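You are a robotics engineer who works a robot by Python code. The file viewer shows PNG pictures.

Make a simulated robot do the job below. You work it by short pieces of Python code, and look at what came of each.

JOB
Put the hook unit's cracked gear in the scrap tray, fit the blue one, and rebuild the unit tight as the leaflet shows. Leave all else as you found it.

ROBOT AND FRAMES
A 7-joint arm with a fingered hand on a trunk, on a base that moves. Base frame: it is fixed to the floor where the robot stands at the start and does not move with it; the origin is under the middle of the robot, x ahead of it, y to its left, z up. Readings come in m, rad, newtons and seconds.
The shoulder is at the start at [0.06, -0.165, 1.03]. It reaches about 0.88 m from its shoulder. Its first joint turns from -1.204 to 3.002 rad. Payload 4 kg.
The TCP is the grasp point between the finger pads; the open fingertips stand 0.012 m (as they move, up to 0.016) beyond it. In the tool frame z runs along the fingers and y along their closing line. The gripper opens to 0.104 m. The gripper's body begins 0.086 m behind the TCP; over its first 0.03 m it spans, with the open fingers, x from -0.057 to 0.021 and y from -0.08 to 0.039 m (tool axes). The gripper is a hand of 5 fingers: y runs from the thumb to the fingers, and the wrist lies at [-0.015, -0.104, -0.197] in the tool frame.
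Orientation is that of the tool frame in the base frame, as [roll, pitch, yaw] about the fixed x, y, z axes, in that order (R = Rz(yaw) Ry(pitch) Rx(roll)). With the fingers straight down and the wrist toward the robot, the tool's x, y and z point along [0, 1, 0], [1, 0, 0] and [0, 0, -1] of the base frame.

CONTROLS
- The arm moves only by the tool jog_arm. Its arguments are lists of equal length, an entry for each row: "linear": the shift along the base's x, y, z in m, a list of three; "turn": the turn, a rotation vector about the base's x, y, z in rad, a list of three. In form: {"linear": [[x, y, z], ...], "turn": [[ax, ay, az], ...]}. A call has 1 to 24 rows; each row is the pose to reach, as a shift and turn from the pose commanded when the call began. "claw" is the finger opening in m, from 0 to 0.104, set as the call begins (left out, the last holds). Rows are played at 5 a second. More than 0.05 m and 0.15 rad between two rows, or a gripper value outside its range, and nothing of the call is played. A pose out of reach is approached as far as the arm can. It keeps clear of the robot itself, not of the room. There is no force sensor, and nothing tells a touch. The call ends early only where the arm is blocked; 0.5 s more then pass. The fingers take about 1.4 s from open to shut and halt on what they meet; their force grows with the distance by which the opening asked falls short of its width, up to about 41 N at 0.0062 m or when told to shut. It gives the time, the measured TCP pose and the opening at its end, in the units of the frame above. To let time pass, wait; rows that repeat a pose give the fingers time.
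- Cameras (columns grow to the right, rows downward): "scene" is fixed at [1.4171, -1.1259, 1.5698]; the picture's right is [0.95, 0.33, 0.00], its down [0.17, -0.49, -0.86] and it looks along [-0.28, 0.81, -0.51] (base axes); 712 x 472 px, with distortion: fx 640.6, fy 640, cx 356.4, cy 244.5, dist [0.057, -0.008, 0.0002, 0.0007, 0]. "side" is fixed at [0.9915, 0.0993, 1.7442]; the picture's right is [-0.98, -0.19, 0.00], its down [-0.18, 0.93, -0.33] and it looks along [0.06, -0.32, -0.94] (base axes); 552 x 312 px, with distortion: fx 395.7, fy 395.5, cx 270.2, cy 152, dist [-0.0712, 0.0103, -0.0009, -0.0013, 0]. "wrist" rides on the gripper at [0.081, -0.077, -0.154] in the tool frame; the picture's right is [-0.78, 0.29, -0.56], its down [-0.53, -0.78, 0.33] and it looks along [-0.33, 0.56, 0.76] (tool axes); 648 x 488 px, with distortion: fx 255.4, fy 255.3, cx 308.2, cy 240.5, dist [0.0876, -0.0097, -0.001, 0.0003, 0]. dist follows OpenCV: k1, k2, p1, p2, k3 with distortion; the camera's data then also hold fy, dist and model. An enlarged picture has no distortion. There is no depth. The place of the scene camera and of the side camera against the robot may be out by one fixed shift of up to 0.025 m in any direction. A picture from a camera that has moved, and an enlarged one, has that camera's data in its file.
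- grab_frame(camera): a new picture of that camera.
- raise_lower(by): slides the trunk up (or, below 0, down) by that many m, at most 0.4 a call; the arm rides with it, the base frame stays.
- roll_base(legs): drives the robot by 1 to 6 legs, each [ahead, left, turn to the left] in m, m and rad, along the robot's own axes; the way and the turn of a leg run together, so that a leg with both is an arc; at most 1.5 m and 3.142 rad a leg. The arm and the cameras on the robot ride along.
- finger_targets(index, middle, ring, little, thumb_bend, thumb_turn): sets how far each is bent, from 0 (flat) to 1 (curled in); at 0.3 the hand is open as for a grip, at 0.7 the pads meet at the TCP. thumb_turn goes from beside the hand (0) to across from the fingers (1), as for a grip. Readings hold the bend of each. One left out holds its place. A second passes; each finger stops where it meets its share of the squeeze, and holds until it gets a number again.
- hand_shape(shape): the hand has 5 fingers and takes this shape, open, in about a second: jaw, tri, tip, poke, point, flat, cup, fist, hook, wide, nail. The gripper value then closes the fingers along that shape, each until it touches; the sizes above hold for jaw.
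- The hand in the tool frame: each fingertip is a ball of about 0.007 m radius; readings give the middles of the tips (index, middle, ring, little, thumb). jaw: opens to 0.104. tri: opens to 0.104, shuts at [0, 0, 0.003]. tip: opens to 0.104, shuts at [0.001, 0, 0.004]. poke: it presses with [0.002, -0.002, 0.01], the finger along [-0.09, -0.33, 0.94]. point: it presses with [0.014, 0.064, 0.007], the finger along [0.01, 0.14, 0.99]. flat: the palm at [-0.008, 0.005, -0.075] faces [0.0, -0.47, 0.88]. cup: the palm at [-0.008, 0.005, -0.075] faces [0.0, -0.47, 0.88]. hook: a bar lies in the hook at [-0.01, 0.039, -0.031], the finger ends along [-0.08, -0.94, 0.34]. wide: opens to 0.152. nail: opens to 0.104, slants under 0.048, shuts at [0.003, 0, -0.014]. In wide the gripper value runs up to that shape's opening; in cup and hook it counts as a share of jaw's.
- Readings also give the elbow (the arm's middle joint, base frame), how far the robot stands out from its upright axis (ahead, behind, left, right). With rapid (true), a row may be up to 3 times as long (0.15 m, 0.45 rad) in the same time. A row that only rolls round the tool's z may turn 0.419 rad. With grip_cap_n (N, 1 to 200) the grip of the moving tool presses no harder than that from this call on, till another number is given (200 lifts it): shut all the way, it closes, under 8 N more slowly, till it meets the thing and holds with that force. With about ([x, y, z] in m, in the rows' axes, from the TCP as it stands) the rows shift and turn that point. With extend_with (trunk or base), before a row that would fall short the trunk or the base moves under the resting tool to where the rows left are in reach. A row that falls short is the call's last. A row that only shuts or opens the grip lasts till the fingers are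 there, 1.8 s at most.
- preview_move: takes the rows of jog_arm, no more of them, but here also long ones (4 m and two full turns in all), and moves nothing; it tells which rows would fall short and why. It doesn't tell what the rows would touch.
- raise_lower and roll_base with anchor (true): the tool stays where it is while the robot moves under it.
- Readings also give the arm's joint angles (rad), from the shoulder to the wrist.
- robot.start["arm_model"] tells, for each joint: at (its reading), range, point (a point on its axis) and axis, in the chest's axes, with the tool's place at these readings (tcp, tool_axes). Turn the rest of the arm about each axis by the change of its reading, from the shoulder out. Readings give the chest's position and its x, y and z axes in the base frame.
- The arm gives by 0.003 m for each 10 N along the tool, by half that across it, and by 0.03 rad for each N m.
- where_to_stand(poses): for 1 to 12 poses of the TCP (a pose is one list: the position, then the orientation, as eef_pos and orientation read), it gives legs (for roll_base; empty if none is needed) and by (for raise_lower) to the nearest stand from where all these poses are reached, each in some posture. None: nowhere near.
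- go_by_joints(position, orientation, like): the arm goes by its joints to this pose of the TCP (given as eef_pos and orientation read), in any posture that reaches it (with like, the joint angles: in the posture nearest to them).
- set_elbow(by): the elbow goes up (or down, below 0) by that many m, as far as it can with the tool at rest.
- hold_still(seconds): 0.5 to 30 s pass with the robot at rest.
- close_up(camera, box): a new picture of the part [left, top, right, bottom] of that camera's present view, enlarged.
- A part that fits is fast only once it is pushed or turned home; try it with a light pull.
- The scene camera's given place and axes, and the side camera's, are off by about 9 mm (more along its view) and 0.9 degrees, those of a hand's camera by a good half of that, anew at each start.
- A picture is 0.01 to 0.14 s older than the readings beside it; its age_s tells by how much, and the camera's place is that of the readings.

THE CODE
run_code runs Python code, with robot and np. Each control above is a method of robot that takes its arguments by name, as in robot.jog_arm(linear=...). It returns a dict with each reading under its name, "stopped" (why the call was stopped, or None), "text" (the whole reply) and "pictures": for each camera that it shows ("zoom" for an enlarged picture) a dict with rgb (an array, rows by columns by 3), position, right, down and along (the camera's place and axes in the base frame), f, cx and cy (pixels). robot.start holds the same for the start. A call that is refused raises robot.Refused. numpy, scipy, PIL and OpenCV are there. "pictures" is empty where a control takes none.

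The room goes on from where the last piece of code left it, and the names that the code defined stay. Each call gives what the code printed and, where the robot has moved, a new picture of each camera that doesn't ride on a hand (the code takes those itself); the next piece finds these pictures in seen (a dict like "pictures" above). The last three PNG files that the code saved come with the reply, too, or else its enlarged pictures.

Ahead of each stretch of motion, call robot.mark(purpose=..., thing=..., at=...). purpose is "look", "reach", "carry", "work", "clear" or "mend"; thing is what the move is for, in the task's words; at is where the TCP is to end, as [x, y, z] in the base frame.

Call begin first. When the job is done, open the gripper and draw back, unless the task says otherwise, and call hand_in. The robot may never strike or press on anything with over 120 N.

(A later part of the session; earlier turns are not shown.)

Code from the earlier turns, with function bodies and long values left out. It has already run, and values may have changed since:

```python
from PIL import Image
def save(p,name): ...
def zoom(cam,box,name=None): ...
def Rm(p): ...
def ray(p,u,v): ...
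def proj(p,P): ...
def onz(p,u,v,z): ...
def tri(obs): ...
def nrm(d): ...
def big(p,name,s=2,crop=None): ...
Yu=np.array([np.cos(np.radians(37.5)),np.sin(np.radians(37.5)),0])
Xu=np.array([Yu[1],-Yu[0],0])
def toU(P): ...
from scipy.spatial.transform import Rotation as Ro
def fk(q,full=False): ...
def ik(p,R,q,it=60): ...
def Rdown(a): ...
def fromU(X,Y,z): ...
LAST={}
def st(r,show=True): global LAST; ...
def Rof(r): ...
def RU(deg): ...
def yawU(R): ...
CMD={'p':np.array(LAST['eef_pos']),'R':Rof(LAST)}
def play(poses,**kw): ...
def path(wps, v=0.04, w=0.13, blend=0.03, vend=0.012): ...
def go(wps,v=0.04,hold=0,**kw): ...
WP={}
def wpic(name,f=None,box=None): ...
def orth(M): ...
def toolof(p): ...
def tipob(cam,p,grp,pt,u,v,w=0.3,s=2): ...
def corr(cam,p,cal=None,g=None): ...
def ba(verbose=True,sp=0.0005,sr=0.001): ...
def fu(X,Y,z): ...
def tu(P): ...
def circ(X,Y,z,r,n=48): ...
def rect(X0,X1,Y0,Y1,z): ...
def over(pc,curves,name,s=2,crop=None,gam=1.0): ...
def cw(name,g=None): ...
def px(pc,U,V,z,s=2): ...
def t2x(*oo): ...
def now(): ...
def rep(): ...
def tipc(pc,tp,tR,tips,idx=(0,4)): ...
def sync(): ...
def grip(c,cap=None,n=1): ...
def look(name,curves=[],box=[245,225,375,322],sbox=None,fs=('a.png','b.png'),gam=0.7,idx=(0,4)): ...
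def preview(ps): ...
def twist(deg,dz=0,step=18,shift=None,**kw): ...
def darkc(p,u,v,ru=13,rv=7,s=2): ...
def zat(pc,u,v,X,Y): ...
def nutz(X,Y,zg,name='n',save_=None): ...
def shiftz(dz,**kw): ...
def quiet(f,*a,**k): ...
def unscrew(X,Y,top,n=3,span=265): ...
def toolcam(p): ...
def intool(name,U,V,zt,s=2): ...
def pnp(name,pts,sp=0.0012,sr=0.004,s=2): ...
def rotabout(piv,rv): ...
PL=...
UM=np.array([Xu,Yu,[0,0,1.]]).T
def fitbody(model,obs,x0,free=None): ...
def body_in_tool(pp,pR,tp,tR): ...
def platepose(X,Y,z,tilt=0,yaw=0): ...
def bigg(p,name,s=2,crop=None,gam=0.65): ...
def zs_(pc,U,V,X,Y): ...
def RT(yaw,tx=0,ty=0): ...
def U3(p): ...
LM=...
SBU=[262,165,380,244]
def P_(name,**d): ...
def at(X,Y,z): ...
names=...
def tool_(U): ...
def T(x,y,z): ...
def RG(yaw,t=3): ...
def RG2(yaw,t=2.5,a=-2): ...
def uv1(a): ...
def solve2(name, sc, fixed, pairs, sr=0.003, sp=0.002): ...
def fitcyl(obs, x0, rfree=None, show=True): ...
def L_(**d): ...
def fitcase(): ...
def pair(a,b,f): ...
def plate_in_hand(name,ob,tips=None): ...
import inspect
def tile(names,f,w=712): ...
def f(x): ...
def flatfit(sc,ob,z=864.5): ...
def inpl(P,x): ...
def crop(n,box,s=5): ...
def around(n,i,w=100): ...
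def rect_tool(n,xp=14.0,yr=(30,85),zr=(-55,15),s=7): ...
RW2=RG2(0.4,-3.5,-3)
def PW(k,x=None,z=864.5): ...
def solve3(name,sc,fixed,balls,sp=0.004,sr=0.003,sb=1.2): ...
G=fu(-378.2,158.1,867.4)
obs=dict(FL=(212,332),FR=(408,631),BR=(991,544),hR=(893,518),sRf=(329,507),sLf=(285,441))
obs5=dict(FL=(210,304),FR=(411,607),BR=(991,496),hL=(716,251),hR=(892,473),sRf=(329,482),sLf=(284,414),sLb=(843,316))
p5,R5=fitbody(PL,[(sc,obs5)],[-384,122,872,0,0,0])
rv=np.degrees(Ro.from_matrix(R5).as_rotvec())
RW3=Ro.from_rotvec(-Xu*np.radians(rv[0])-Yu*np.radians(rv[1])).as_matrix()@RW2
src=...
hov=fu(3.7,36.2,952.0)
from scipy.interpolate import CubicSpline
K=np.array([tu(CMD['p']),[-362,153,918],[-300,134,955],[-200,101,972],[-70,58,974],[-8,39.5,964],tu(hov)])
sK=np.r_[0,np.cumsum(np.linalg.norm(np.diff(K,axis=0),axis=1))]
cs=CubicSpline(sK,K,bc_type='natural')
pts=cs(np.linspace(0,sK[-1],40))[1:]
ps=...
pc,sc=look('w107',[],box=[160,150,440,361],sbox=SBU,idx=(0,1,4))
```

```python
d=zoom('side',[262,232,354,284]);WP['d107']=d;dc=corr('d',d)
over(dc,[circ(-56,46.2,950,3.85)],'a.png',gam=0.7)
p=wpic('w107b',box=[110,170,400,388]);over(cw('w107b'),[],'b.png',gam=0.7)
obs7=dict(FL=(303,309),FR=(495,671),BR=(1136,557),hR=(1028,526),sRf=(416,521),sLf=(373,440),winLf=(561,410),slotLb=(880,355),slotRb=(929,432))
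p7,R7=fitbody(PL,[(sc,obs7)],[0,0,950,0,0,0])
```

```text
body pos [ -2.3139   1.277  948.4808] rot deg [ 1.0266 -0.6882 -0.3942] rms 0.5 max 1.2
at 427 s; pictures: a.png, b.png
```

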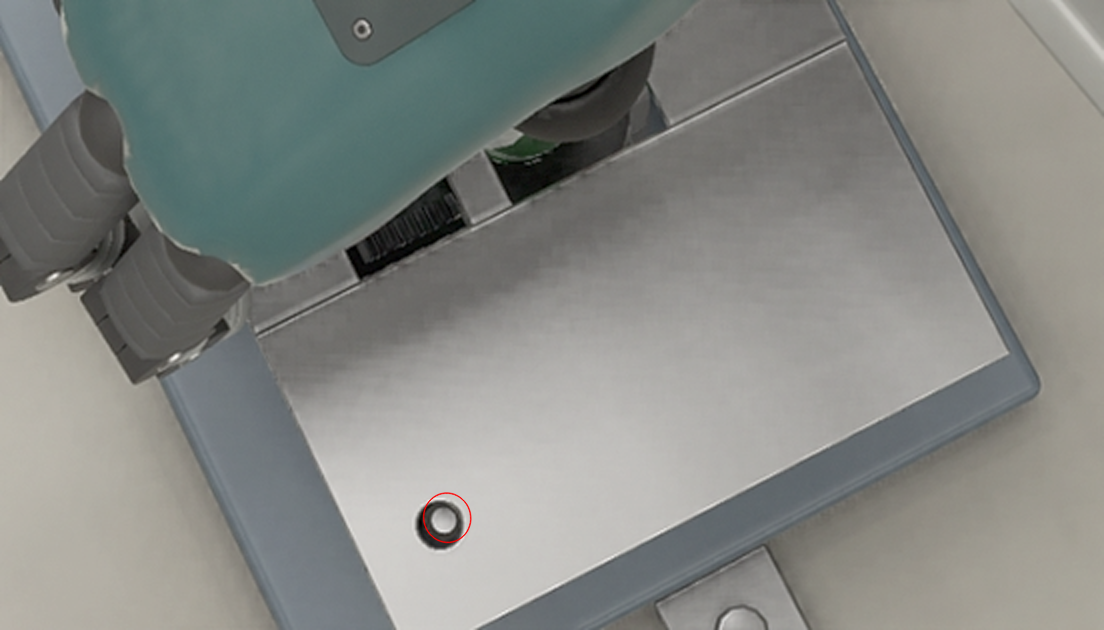

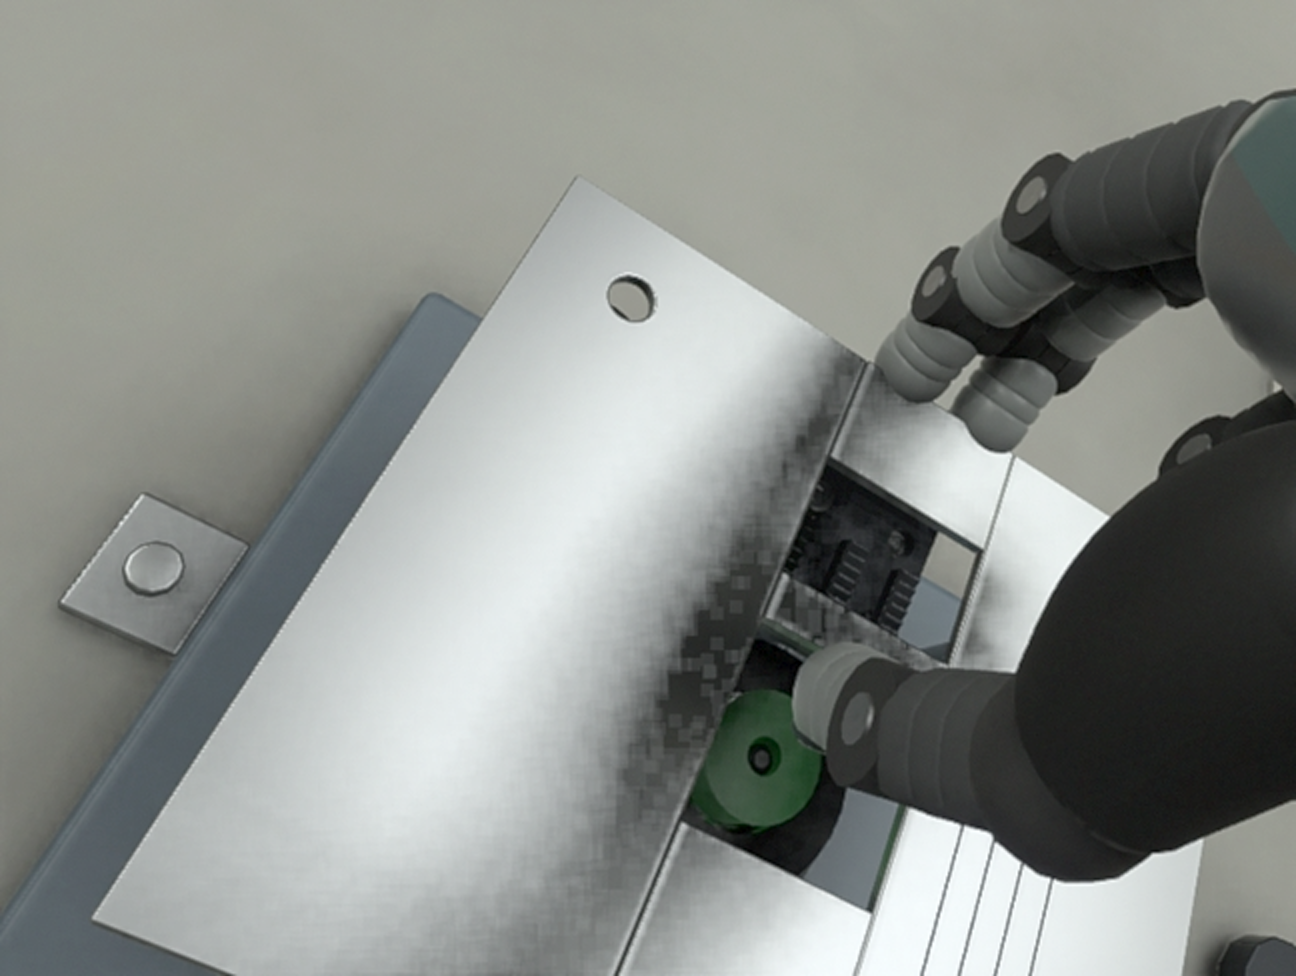

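```python
print('stud proj side',proj(dc,LM['studL'])[0]*2+.5,'seen (443.5,519.5)', tu(LM['studL']),tu(LM['studR']))
sh=proj(dc,LM['studL'])[0]*2+.5-np.array([443.5,519.5])
obd=dict(hL=(440,524),FL=(1008,353),sLf=(846,41),sLb=(256,336),winLf=(667,127),slotLb=(359,281),slotLf=(469,226),winLb=(511,205))
obd2={k:tuple(np.array(v)+sh) for k,v in obd.items()}
sc=corr('s',WP['w107s'])
print('scene stud proj',proj(sc,LM['studL'])[0]*2+.5,proj(sc,LM['studR'])[0]*2+.5)
p7,R7=fitbody(PL,[(sc,obs7),(dc,obd2)],[0,0,950,0,0,0])
for k in ('hL','hR','FL','FR'): print(k,R7@np.array(PL[k])+p7)
print('hL by side ray',px(dc,*obd2['hL'],(R7@np.array(PL['hL'])+p7)[2]))
print('hR by scene ray',px(sc,*obs7['hR'],(R7@np.array(PL['hR'])+p7)[2]))
over(corr('s',WP['w101s']),[LM['studL'][None],LM['studR'][None],circ(*tu(LM['studR'])[:2],932.8,8),circ(*tu(LM['studL'])[:2],932.8,8)],'a.png',gam=0.7,crop=[700,250,1200,700])
```

```text
stud proj side [442.8852 519.2528] seen (443.5,519.5) [-56.   46.2 941.3] [ 56.   46.2 941.3]
scene stud proj [841.2684 301.6208] [1027.594   577.4879]
body pos [ -0.6718   1.0156 949.3209] rot deg [ 1.0757 -0.7642 -0.5549] rms 0.71 max 2.4
hL [-56.2226  47.7546 949.4493]
hR [ 55.7622  46.656  950.9329]
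FL [-73.9542 -49.7588 947.3864]
FR [ 71.6261 -51.187  949.3151]
hL by side ray [-56.3763  47.7037 949.4493]
hR by scene ray [ 55.502   46.5941 950.9329]
at 427 s; pictures: a.png
```

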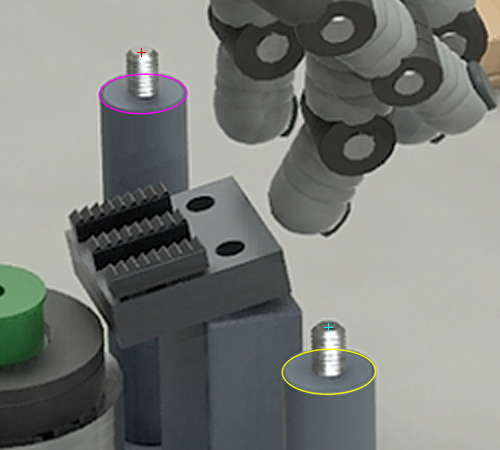

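```python
def trim_plate(p,R,ztop,dy=-0.15,level=True):
    c=R@np.array([0,46.2,0])+p
    Qu=R.T if level else Ro.from_rotvec([0,0,-Ro.from_matrix(R).as_rotvec()[2]]).as_matrix()
    t=tu(CMD['p'])+[-2.5,0,0]
    tn=np.array([0,46.2+dy,ztop])+Qu@(t-c)
    Q=UM@Qu@UM.T
    print('move',tn-t)
    return fu(*(tn+[2.5,0,0])),Q@CMD['R']
pn,Rn=trim_plate(p7,R7,946.3)
go([(pn,Rn)],v=0.003,hold=1)
print(np.array(LAST['fingertips'])[[0,1,4]]*1000)
pc,sc=look('w108',[],box=[160,150,440,361],sbox=SBU,idx=())
d=zoom('side',[262,232,354,284]);WP['d108']=d;dc=corr('d',d);over(dc,[],'c.png',gam=0.7)
```

```text
move [ 0.3619 -1.1051 -3.7049]
t 427.8 stopped None pos [0.979  0.0207 0.9479] U [0.0013 0.0362 0.9479] rpy [-3.137 -0.069  2.235] gap 0.0384
   err mm [-0.7674  2.8665 -0.3951] rot mrad [ 0.8057 -1.6351 -3.5742] yaw 0.6 q [1.33, 0.937, -1.58, 2.115, 0.735, -1.201, 1.34]
[[  9.7  29.5   4. ]
 [ -8.8  29.1   2.7]
 [  1.7 -28.6   2.8]]
w108 tool U [  2.6098  34.6556 949.3414] yaw 0.68 tilt mrad [-70.2345  -4.0436]
at 428 s; pictures: scene, side, a.png, b.png, c.png
```

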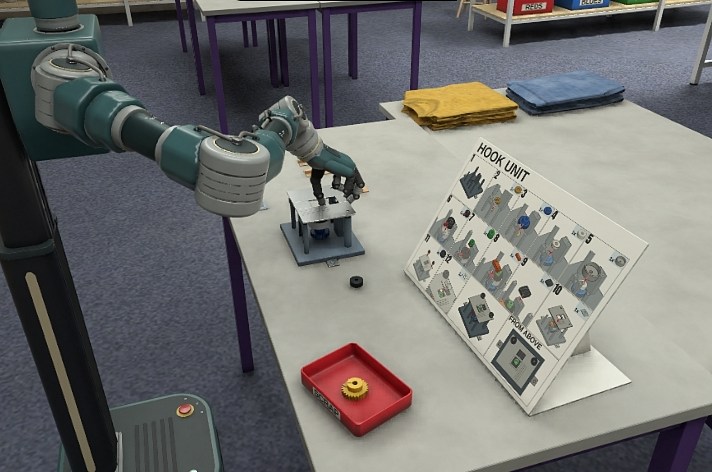

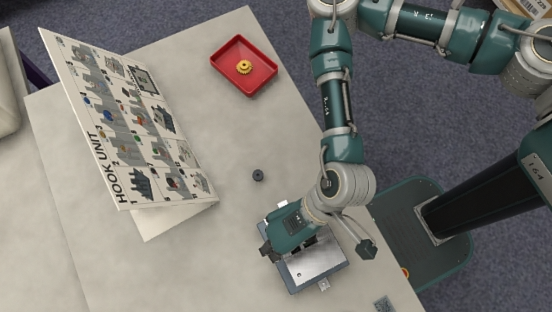

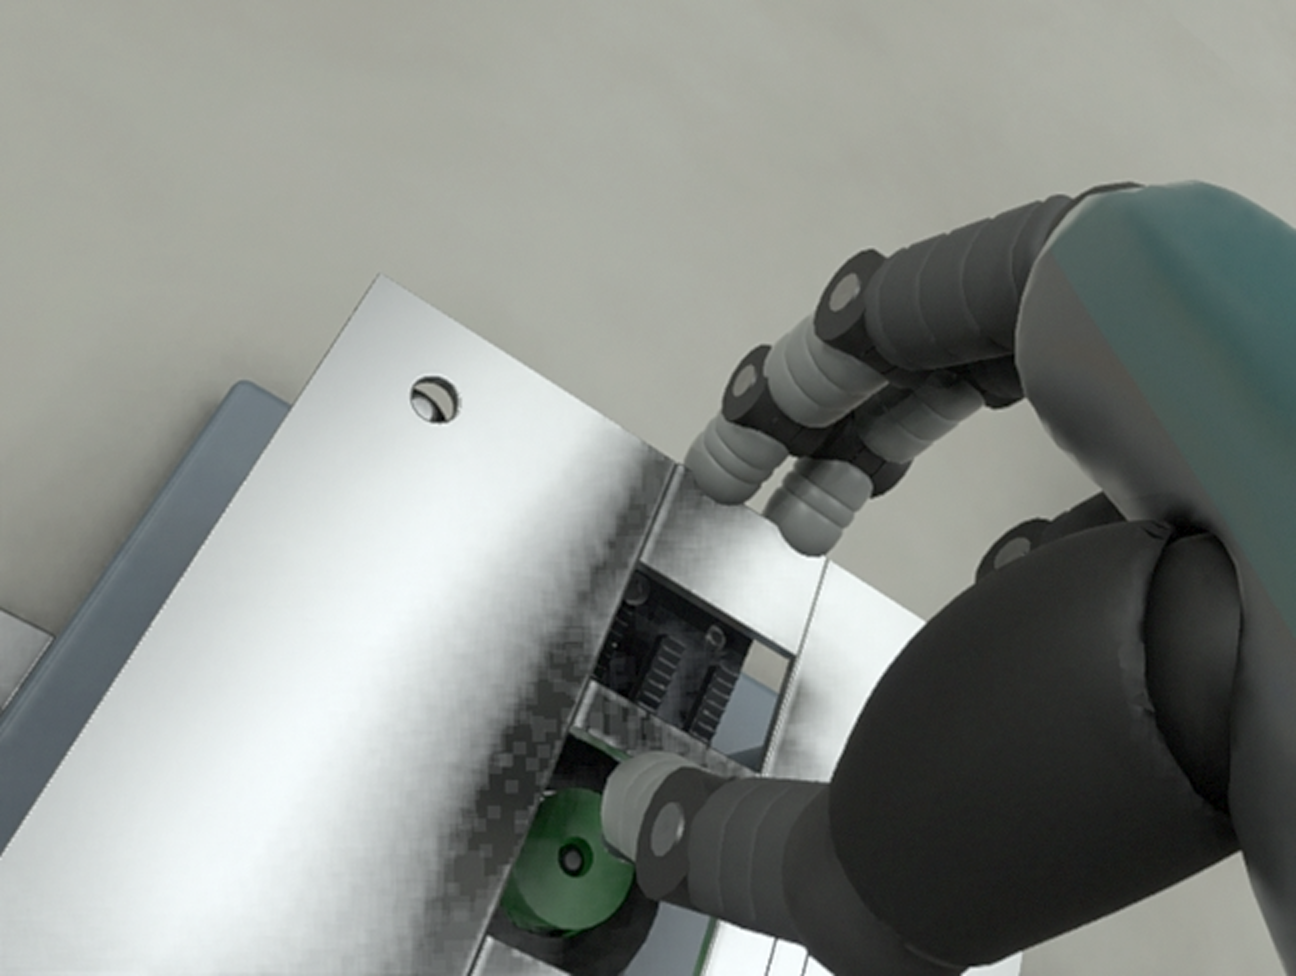

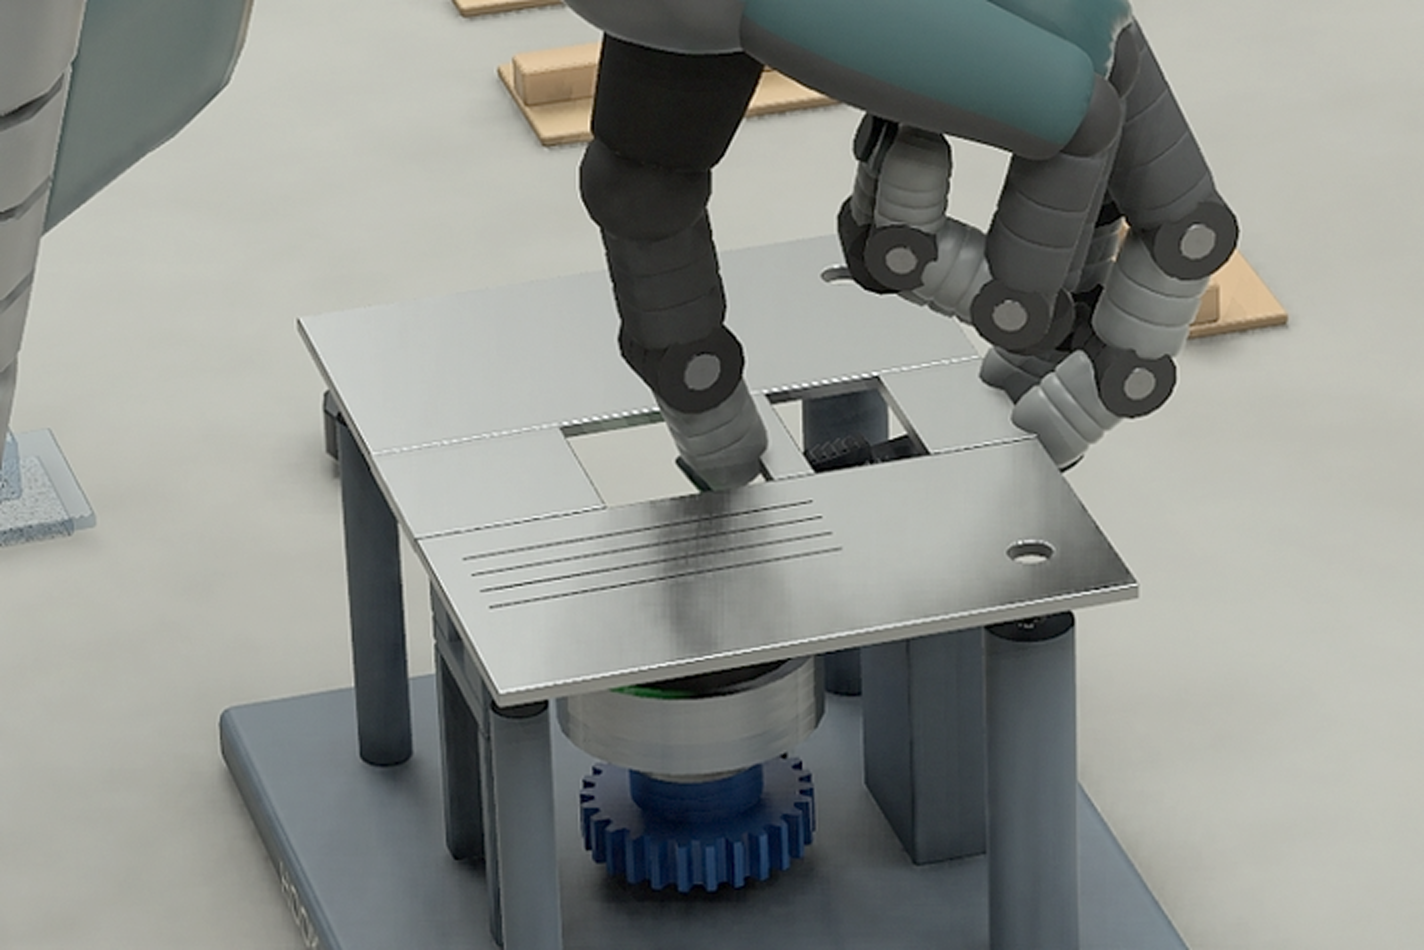

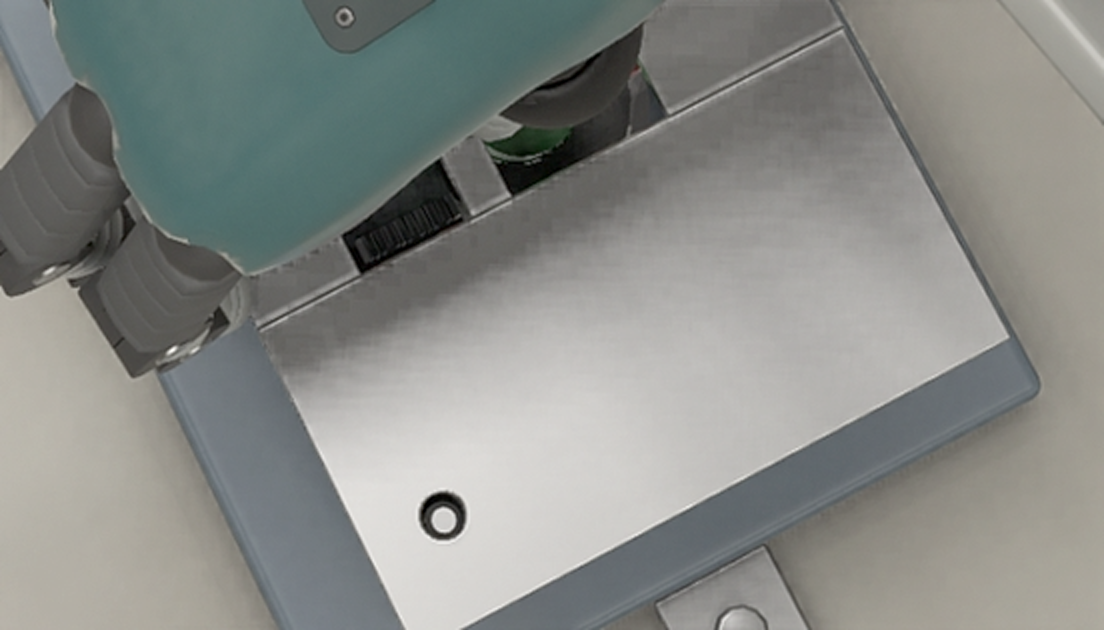

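```python
obs8=dict(FL=(298,319),FR=(499,694),BR=(1139,584),hR=(1030.5,551.5),sRf=(416,539),sLf=(371,454),winLf=(560,427),slotLb=(878,376),slotRb=(930,453))
obd=dict(hL=(443,516),FL=(1009,338),sLf=(843,28),sLb=(257,330),winLf=(667,116),slotLb=(361,274),slotLf=(470,219),winLb=(512,197))
obd2={k:tuple(np.array(v)+sh) for k,v in obd.items()}
p8,R8=fitbody(PL,[(sc,obs8),(dc,obd2)],[0,0,946,0,0,0])
for k in ('hL','hR','FL','FR'): print(k,R8@np.array(PL[k])+p8)
print('hL by side ray',px(dc,*obd2['hL'],(R8@np.array(PL['hL'])+p8)[2]))
print('hR by scene ray',px(sc,*obs8['hR'],(R8@np.array(PL['hR'])+p8)[2]))
```

```text
body pos [  0.826    0.2876 946.5142] rot deg [0.1859 0.1419 0.0893] rms 0.7 max 1.8
hL [-55.2455  46.3998 946.8027]
hR [ 56.754   46.5748 946.5257]
FL [-71.8936 -51.3258 946.5271]
FR [ 73.7058 -51.0983 946.1669]
hL by side ray [-55.482   46.4673 946.8027]
hR by scene ray [ 56.533   46.6382 946.5257]
at 428 s; pictures: none, as the robot has not moved
```

```python
c0=tu(CMD['p']);Rn=CMD['R'].copy()
go([(fu(*(c0+[-0.7,-0.5,-1.0])),Rn),(fu(*(c0+[-0.7,-0.5,-6.4])),Rn)],v=0.0016)
print(np.array(LAST['fingertips'])[[0,1,4]]*1000)
pc,sc=look('w109',[],box=[160,150,440,361],sbox=SBU,idx=())
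d=zoom('side',[262,232,354,284]);WP['d109']=d;dc=corr('d',d);over(dc,[],'c.png',gam=0.7)
```

```text
t 1072.9 stopped None pos [0.8683 0.5475 1.1465] U [ 25.4642 -23.5648   1.1465] rpy [ 2.268 -0.5    2.845] gap 0.0001
   err mm [ -3223.072  -34565.8144    204.6049] rot mrad [ 930.8561 -148.4592  312.2687] yaw 5.7 q [1.489, -0.401, -1.583, 0.476, -0.122, -0.227, 2.152]
[[  3.5  -2.3   0.5]
 [-10.   -8.7  -3.2]
 [ -2.8  12.5  -3.8]]
w109 tool U [ 25464.3056 -23564.9186   1148.3323] yaw 5.9 tilt mrad [-696.0487  445.0179]
at 1073 s; pictures: scene, side, a.png, b.png, c.png
```

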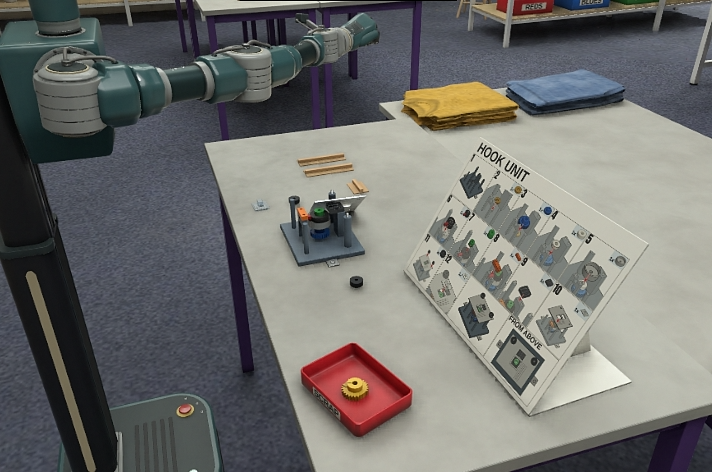

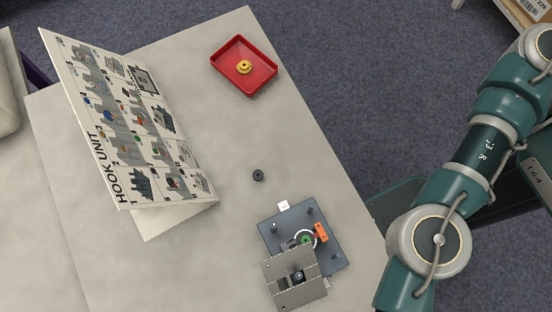

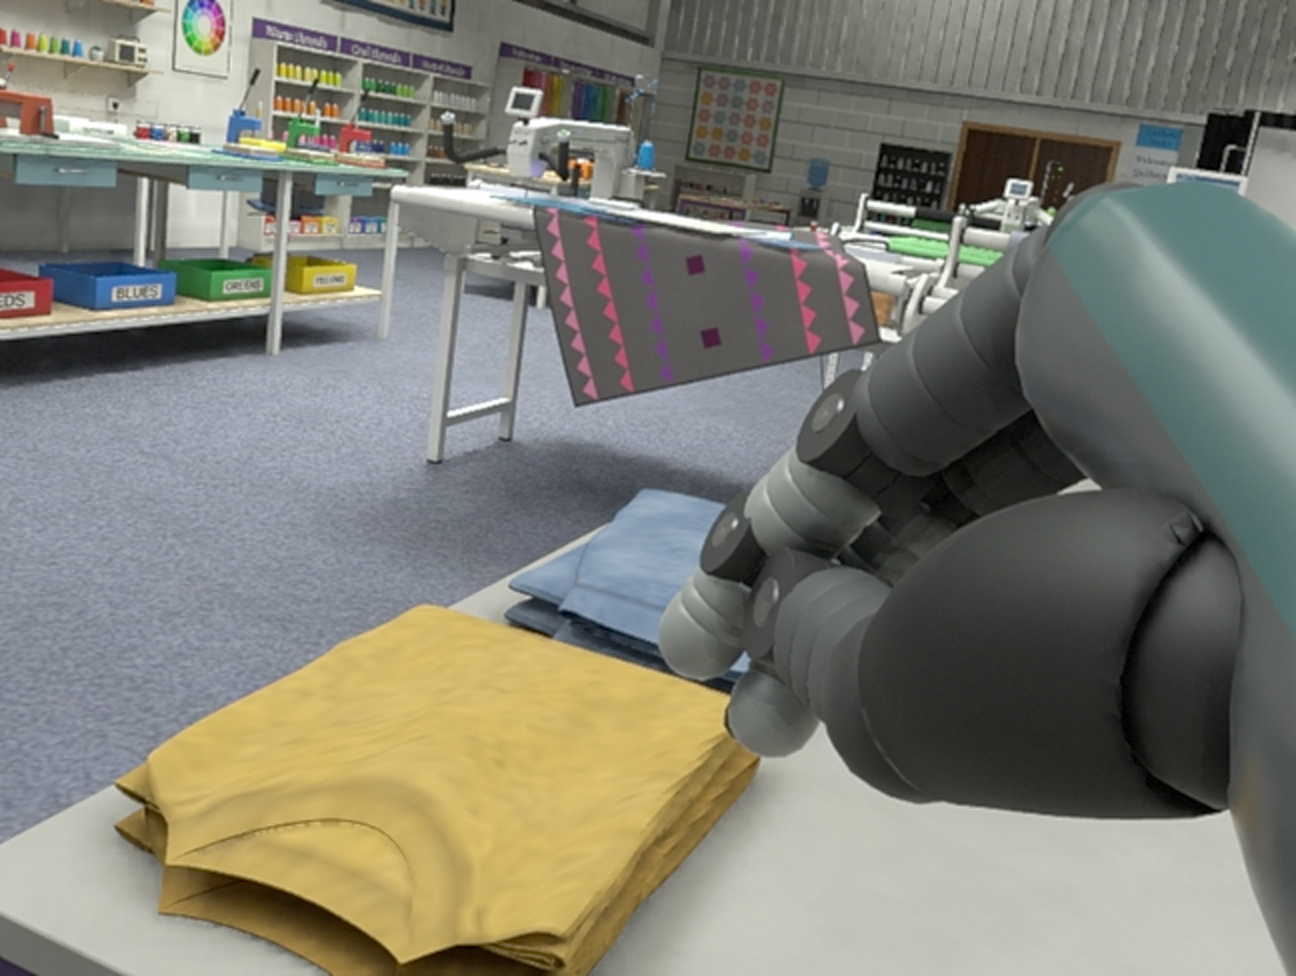

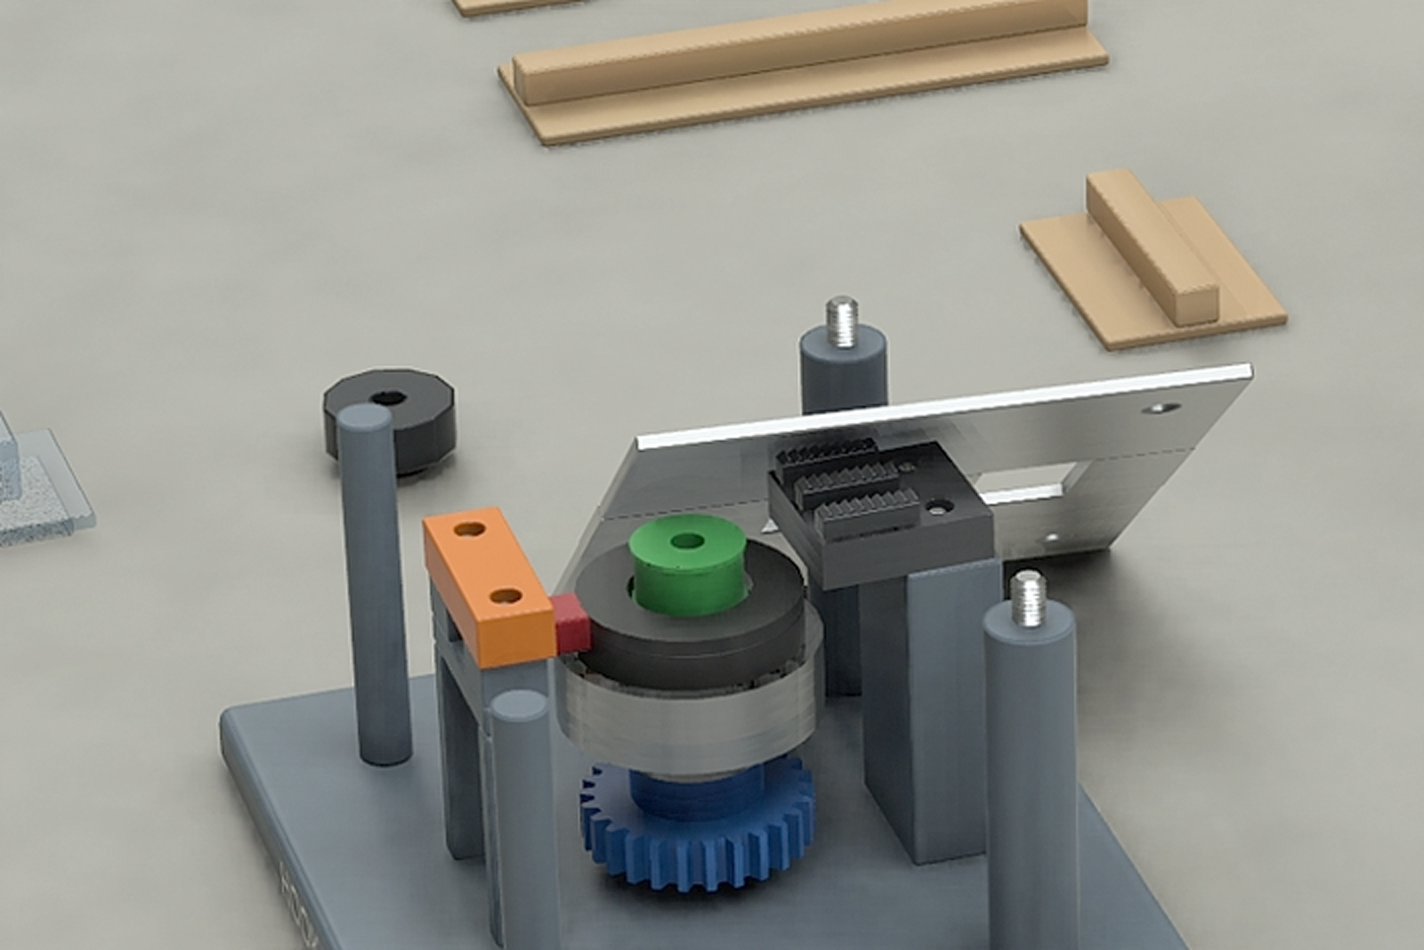

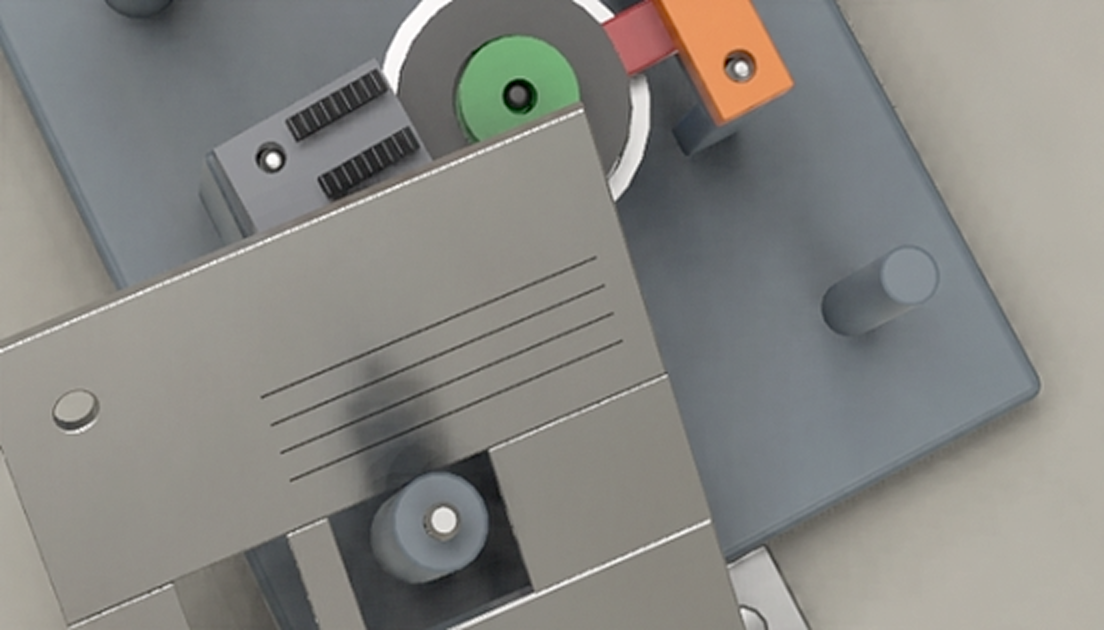

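```python
print(c0, repr(LM['shaft']), [ '%.7f'%a for a in LM['shaft']], ['%.7f'%a for a in (LM['studL']+LM['studR'])/2-Yu*0.0462])
import types
used={}
for n_,f_ in list(globals().items()):
    if isinstance(f_,types.FunctionType) and f_.__globals__ is globals():
        def names(co):
            out=set(co.co_names)
            for c_ in co.co_consts:
                if isinstance(c_,types.CodeType): out|=names(c_)
            return out
        for k_ in names(f_.__code__):
            if k_ in globals() and not isinstance(globals()[k_],(types.FunctionType,types.ModuleType,type)): used.setdefault(k_,[]).append(n_)
for k_,v_ in used.items(): print(k_,v_[:6])
print(LAST['text'])
```

```text
[  4.0619  35.0949 948.2951] array([0.9494, 0.0005, 0.9002]) ['0.9493829', '0.0005208', '0.9001500'] ['0.9494520', '-0.0003085', '0.9413000']
robot ['zoom', 'play', 'wpic', 'now', 'preview']
S0 ['nrm', 'look']
Yu ['toU', 'fromU', 'look', 'pnp', 'RT', 'solve2']
c0 ['toU', 'fromU', 'f_']
Xu ['toU', 'fromU', 'look', 'pnp', 'platepose', 'RT']
JP ['fk']
q0 ['fk']
T0 ['fk']
JA ['fk']
JR ['ik']
h ['cp']
sx ['cp']
sy ['cp']
LAST ['st', 'wpic', 'rep', 'look', 'unscrew', 'plate_in_hand']
AU ['RU', 'yawU']
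CMD ['play', 'path', 'rep', 'sync', 'grip', 'preview']
WP ['wpic', 'cw', 'look', 'nutz', 'intool', 'pnp']
MR ['toolof', 'corr', 'toolcam']
MP ['toolof', 'corr', 'toolcam']
TIPO ['tipob', 'ba']
CAL ['corr', 'ba', 'toolcam']
GD ['ba', 'cw', 'pnp']
x ['ba', 'pnp', 'fitbody', 'solve2', 'fitcyl', 'fitcase']
FE ['ba']
OBS ['ba']
pi ['circ', 'fitcyl']
SB ['nutz']
SBR ['nutz']
UM ['body_in_tool', 'fitcyl', 'trim_plate']
offP ['platepose']
RP ['platepose']
LM ['P_', 'L_']
OFF ['at']
R2 ['f']
PL ['f', 'plate_in_hand', 'flatfit', 'PW']
pc ['f']
obw ['f']
tR ['tool_', 'T']
tp ['tool_', 'T']
Cs ['fitcase']
xP ['PW']
time: 1072.9
eef_pos: [0.8683, 0.5475, 1.1465]
orientation: [2.268, -0.5, 2.845]
finger_gap: 0.0001
shape: tri
bend: [0.73, 0.75, 1.0, 1.0, 0.73, 1.0]
fingertips: [[0.0035, -0.0023, 0.0005], [-0.01, -0.0087, -0.0032], [-0.0241, -0.0045, -0.0648], [-0.0367, -0.0051, -0.07], [-0.0028, 0.0125, -0.0038]]
joint angles: [1.489, -0.401, -1.583, 0.476, -0.122, -0.227, 2.152]
elbow: [0.8023, 0.0109, 1.2015]
out of reach, approached as far as the arm can: row 3 (row 3: joint 2 at its end (1 is at the shoulder); short by 0.004 m and 0.0 rad)
joints allow a turn about the tool's z of: [0.0, 0.0]
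trunk travel left (down, up): [-0.722, 0.188]
robot x, y, heading: [0.5042, -0.199, 0.644]
stands out: [0.77, 0.24, 0.393, 0.24]
chest position: [0.506, -0.1975, 1.2274]
chest axes: [[0.7989, 0.6015, -0.0034], [-0.6015, 0.7989, -0.0004], [0.0024, 0.0024, 1.0]]
at 1073 s; pictures: none, as the robot has not moved
```

```python
c0=(LM['studL']+LM['studR'])/2-Yu*0.0462;c0[2]=0
print(c0,tu(LM['studL']),tu(LM['postFR']),fu(0,0,900))
C0_KEEP=c0.copy()
CMD['p']=np.array(LAST['eef_pos']);CMD['R']=Rof(LAST)
_play_raw=play
def play(poses,**kw):
    assert np.allclose(c0,[0.949452,-0.0003085,0],atol=1e-5),'frame origin changed'
    assert len(poses)<=48,'too many rows: %d'%len(poses)
    for p_,R_ in poses:
        u_=tu(p_);assert -560<u_[0]<300 and -250<u_[1]<420 and 852<u_[2]<1200,'outside work box %s'%u_
    out=None
    for i_ in range(0,len(poses),24):
        out=_play_raw(poses[i_:i_+24],**kw)
        if out['stopped'] or 'out of reach' in out['text'] or np.linalg.norm(np.array(out['eef_pos'])-CMD['p'])>0.012:
            print(out['text']);CMD['p']=np.array(out['eef_pos']);CMD['R']=Rof(out);raise RuntimeError('move fell short')
    return out
print(tu(CMD['p']))
for cam,ref in (('scene',robot.start['pictures']['scene']),('side',robot.start['pictures']['side'])):
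    now_=robot.grab_frame(camera=cam)['pictures'][cam]['rgb']
    dif=np.clip(np.abs(now_.astype(int)-ref['rgb'].astype(int))*3,0,255).astype(np.uint8)
    Image.fromarray(np.vstack([np.hstack([ref['rgb'],now_]),np.hstack([dif,dif*0])])).save('a.png' if cam=='scene' else 'b.png')
d=zoom('side',[240,222,360,312]);WP['d110']=d;over(corr('d',d),[],'c.png',gam=0.7,s=3)
```

```text
[ 0.9495 -0.0003  0.    ] [-56.   46.2 941.3] [ 56.  -44.  932.9] [ 0.9495 -0.0003  0.9   ]
[-484.0079  269.1025 1146.5   ]
at 1073 s; pictures: a.png, b.png, c.png
```

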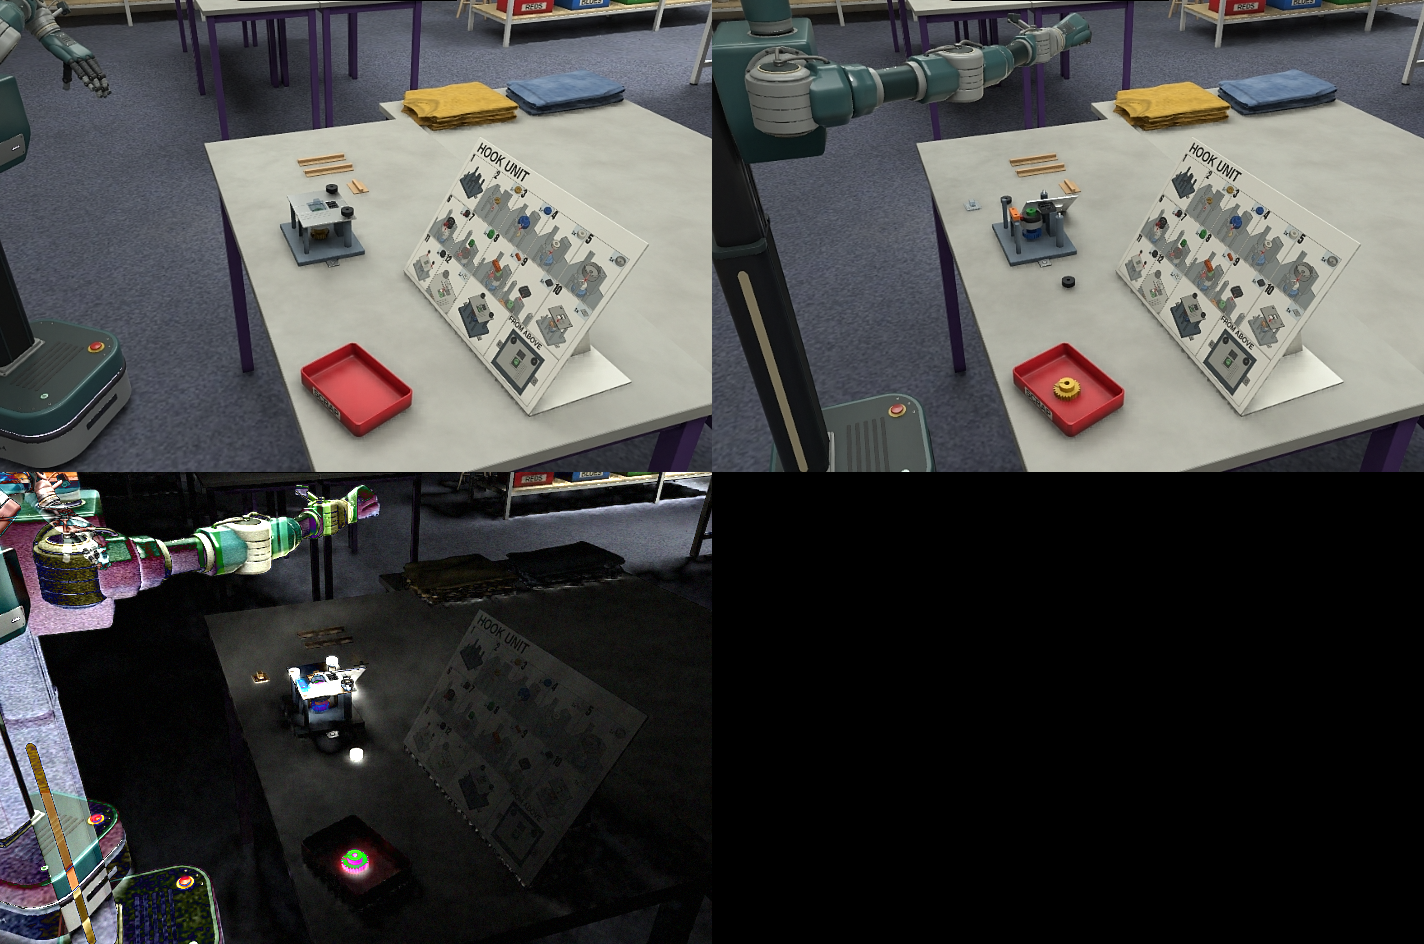

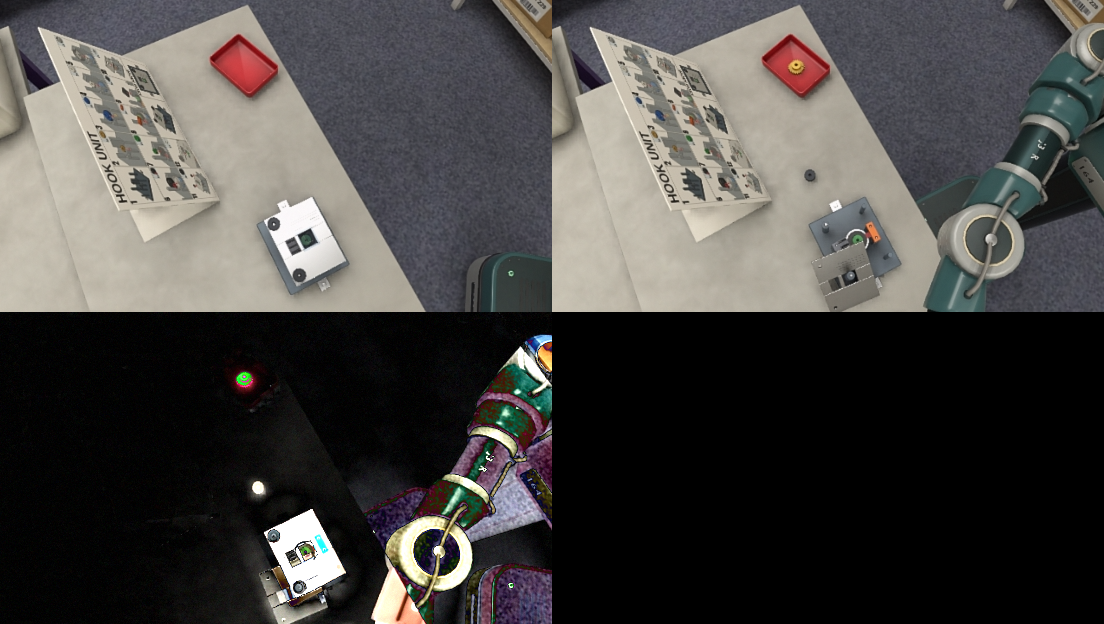

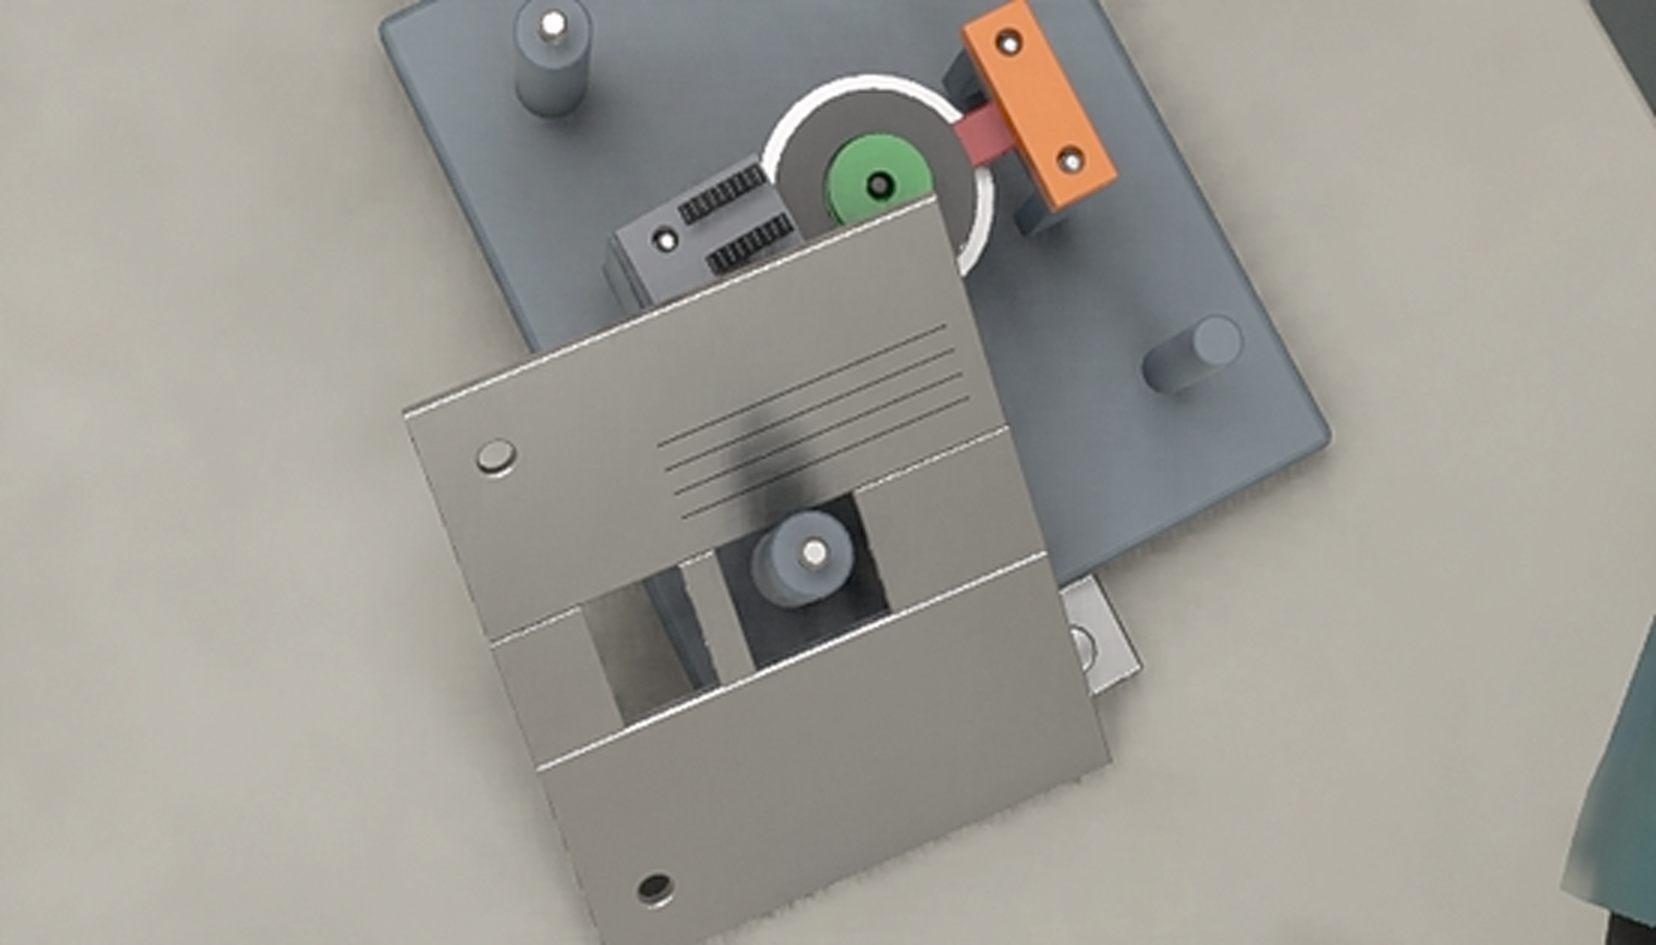

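```python
dc=corr('d',WP['d110']);sc=corr('s',WP['w109s'])
o3=dict(FR=(936,196),BR=(403,413),hR=(496,457),hL=(655,888),FL=(1112,762),sRf=(1009,428),sLf=(1046,552),sRb=(490,645),sLb=(538,769),winRf=(853,492),winLf=(891,615),winRb=(716,549),slotRb=(580,607),slotLb=(624,727))
o2={k:((v[0]+.5)*2/3-.5,(v[1]+.5)*2/3-.5) for k,v in o3.items()}
PL.update(FRu=(72.8,-51.5,-3),BRu=(72.8,59.8,-3),BLu=(-72.8,59.8,-3),FLu=(-72.8,-51.5,-3),hRu=(56,46.2,-3),hLu=(-56,46.2,-3))
os_=dict(FR=(636,436),BR=(1251,364),FRu=(638,448),BRu=(1253,377),hRu=(1161,408),BLu=(1111,550))
pL,RL=fitbody(PL,[(dc,o2),(sc,os_)],[-60,50,900,0,-0.7,0])
for k in ('FL','FLu','BL','BLu','FR','BR','winRf','winRb','winLf','winLb','slotLb','slotRb','sLb','sRb'): print(k,RL@np.array(PL[k])+pL)
print('normal',RL[:,2],'x',RL[:,0],'y',RL[:,1])
for z in (880,890,900,910,932.8,941.3): print(z,RL.T@(np.array([-56,46.2,z])-pL))
print('dog corners in plate',[RL.T@(np.array(a)-pL) for a in ([-16,53,931.7],[-16,19,931.7],[-13,40,936],[-13,20,936])])
def outline(p,R,z=0):
    cur=[]
    for ks in (['FL','FR','BR','BL','FL'],['winLf','winRf','winRb','winLb','winLf'],['slotLf','slotRf','slotRb','slotLb','slotLf']):
        cur.append(np.array([fu(*(R@(np.array(PL[k],float)+[0,0,z])+p)) for k in ks]))
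    return cur
over(dc,outline(pL,RL),'a.png',gam=0.7);over(sc,outline(pL,RL,-3),'b.png',gam=0.7)
```

```text
body pos [-59.9846  50.2099 899.9818] rot deg [ -1.8191 -39.4721  -4.3528] rms 0.66 max 1.6
FL [-120.1361    3.2102  853.8849]
FLu [-118.2347    3.047   851.5702]
BL [-111.1737  114.1479  853.4255]
BLu [-109.2723  113.9847  851.1108]
FR [ -8.1271  -5.4551 946.5039]
BR [  0.8352 105.4825 946.0445]
winRf [-48.9151  32.0021 910.3584]
winRb [-46.5397  61.406  910.2366]
winLf [-73.8402  33.9303 889.7481]
winLb [-71.4647  63.3343 889.6264]
slotLb [-69.1537  91.9408 889.5079]
slotRb [-44.2286  90.0126 910.1182]
sLb [-67.6318 110.7793 889.4299]
sRb [-42.7067 108.851  910.0401]
normal [-0.6338  0.0544  0.7716] x [ 0.7693 -0.0595  0.6361] y [ 0.0805  0.9967 -0.0041]
880 [ -9.4069  -3.5935 -18.1612]
890 [ -3.0457  -3.6348 -10.4454]
900 [ 3.3155 -3.676  -2.7296]
910 [ 9.6767 -3.7173  4.9862]
932.8 [24.1802 -3.8114 22.5782]
941.3 [29.5872 -3.8465 29.1367]
dog corners in plate [array([53.8475,  6.192 , -3.2527]), array([ 55.871 , -27.6973,  -5.1022]), array([59.6644, -6.5419, -2.5435]), array([ 60.8547, -26.4768,  -3.6314])]
at 1073 s; pictures: a.png, b.png
```

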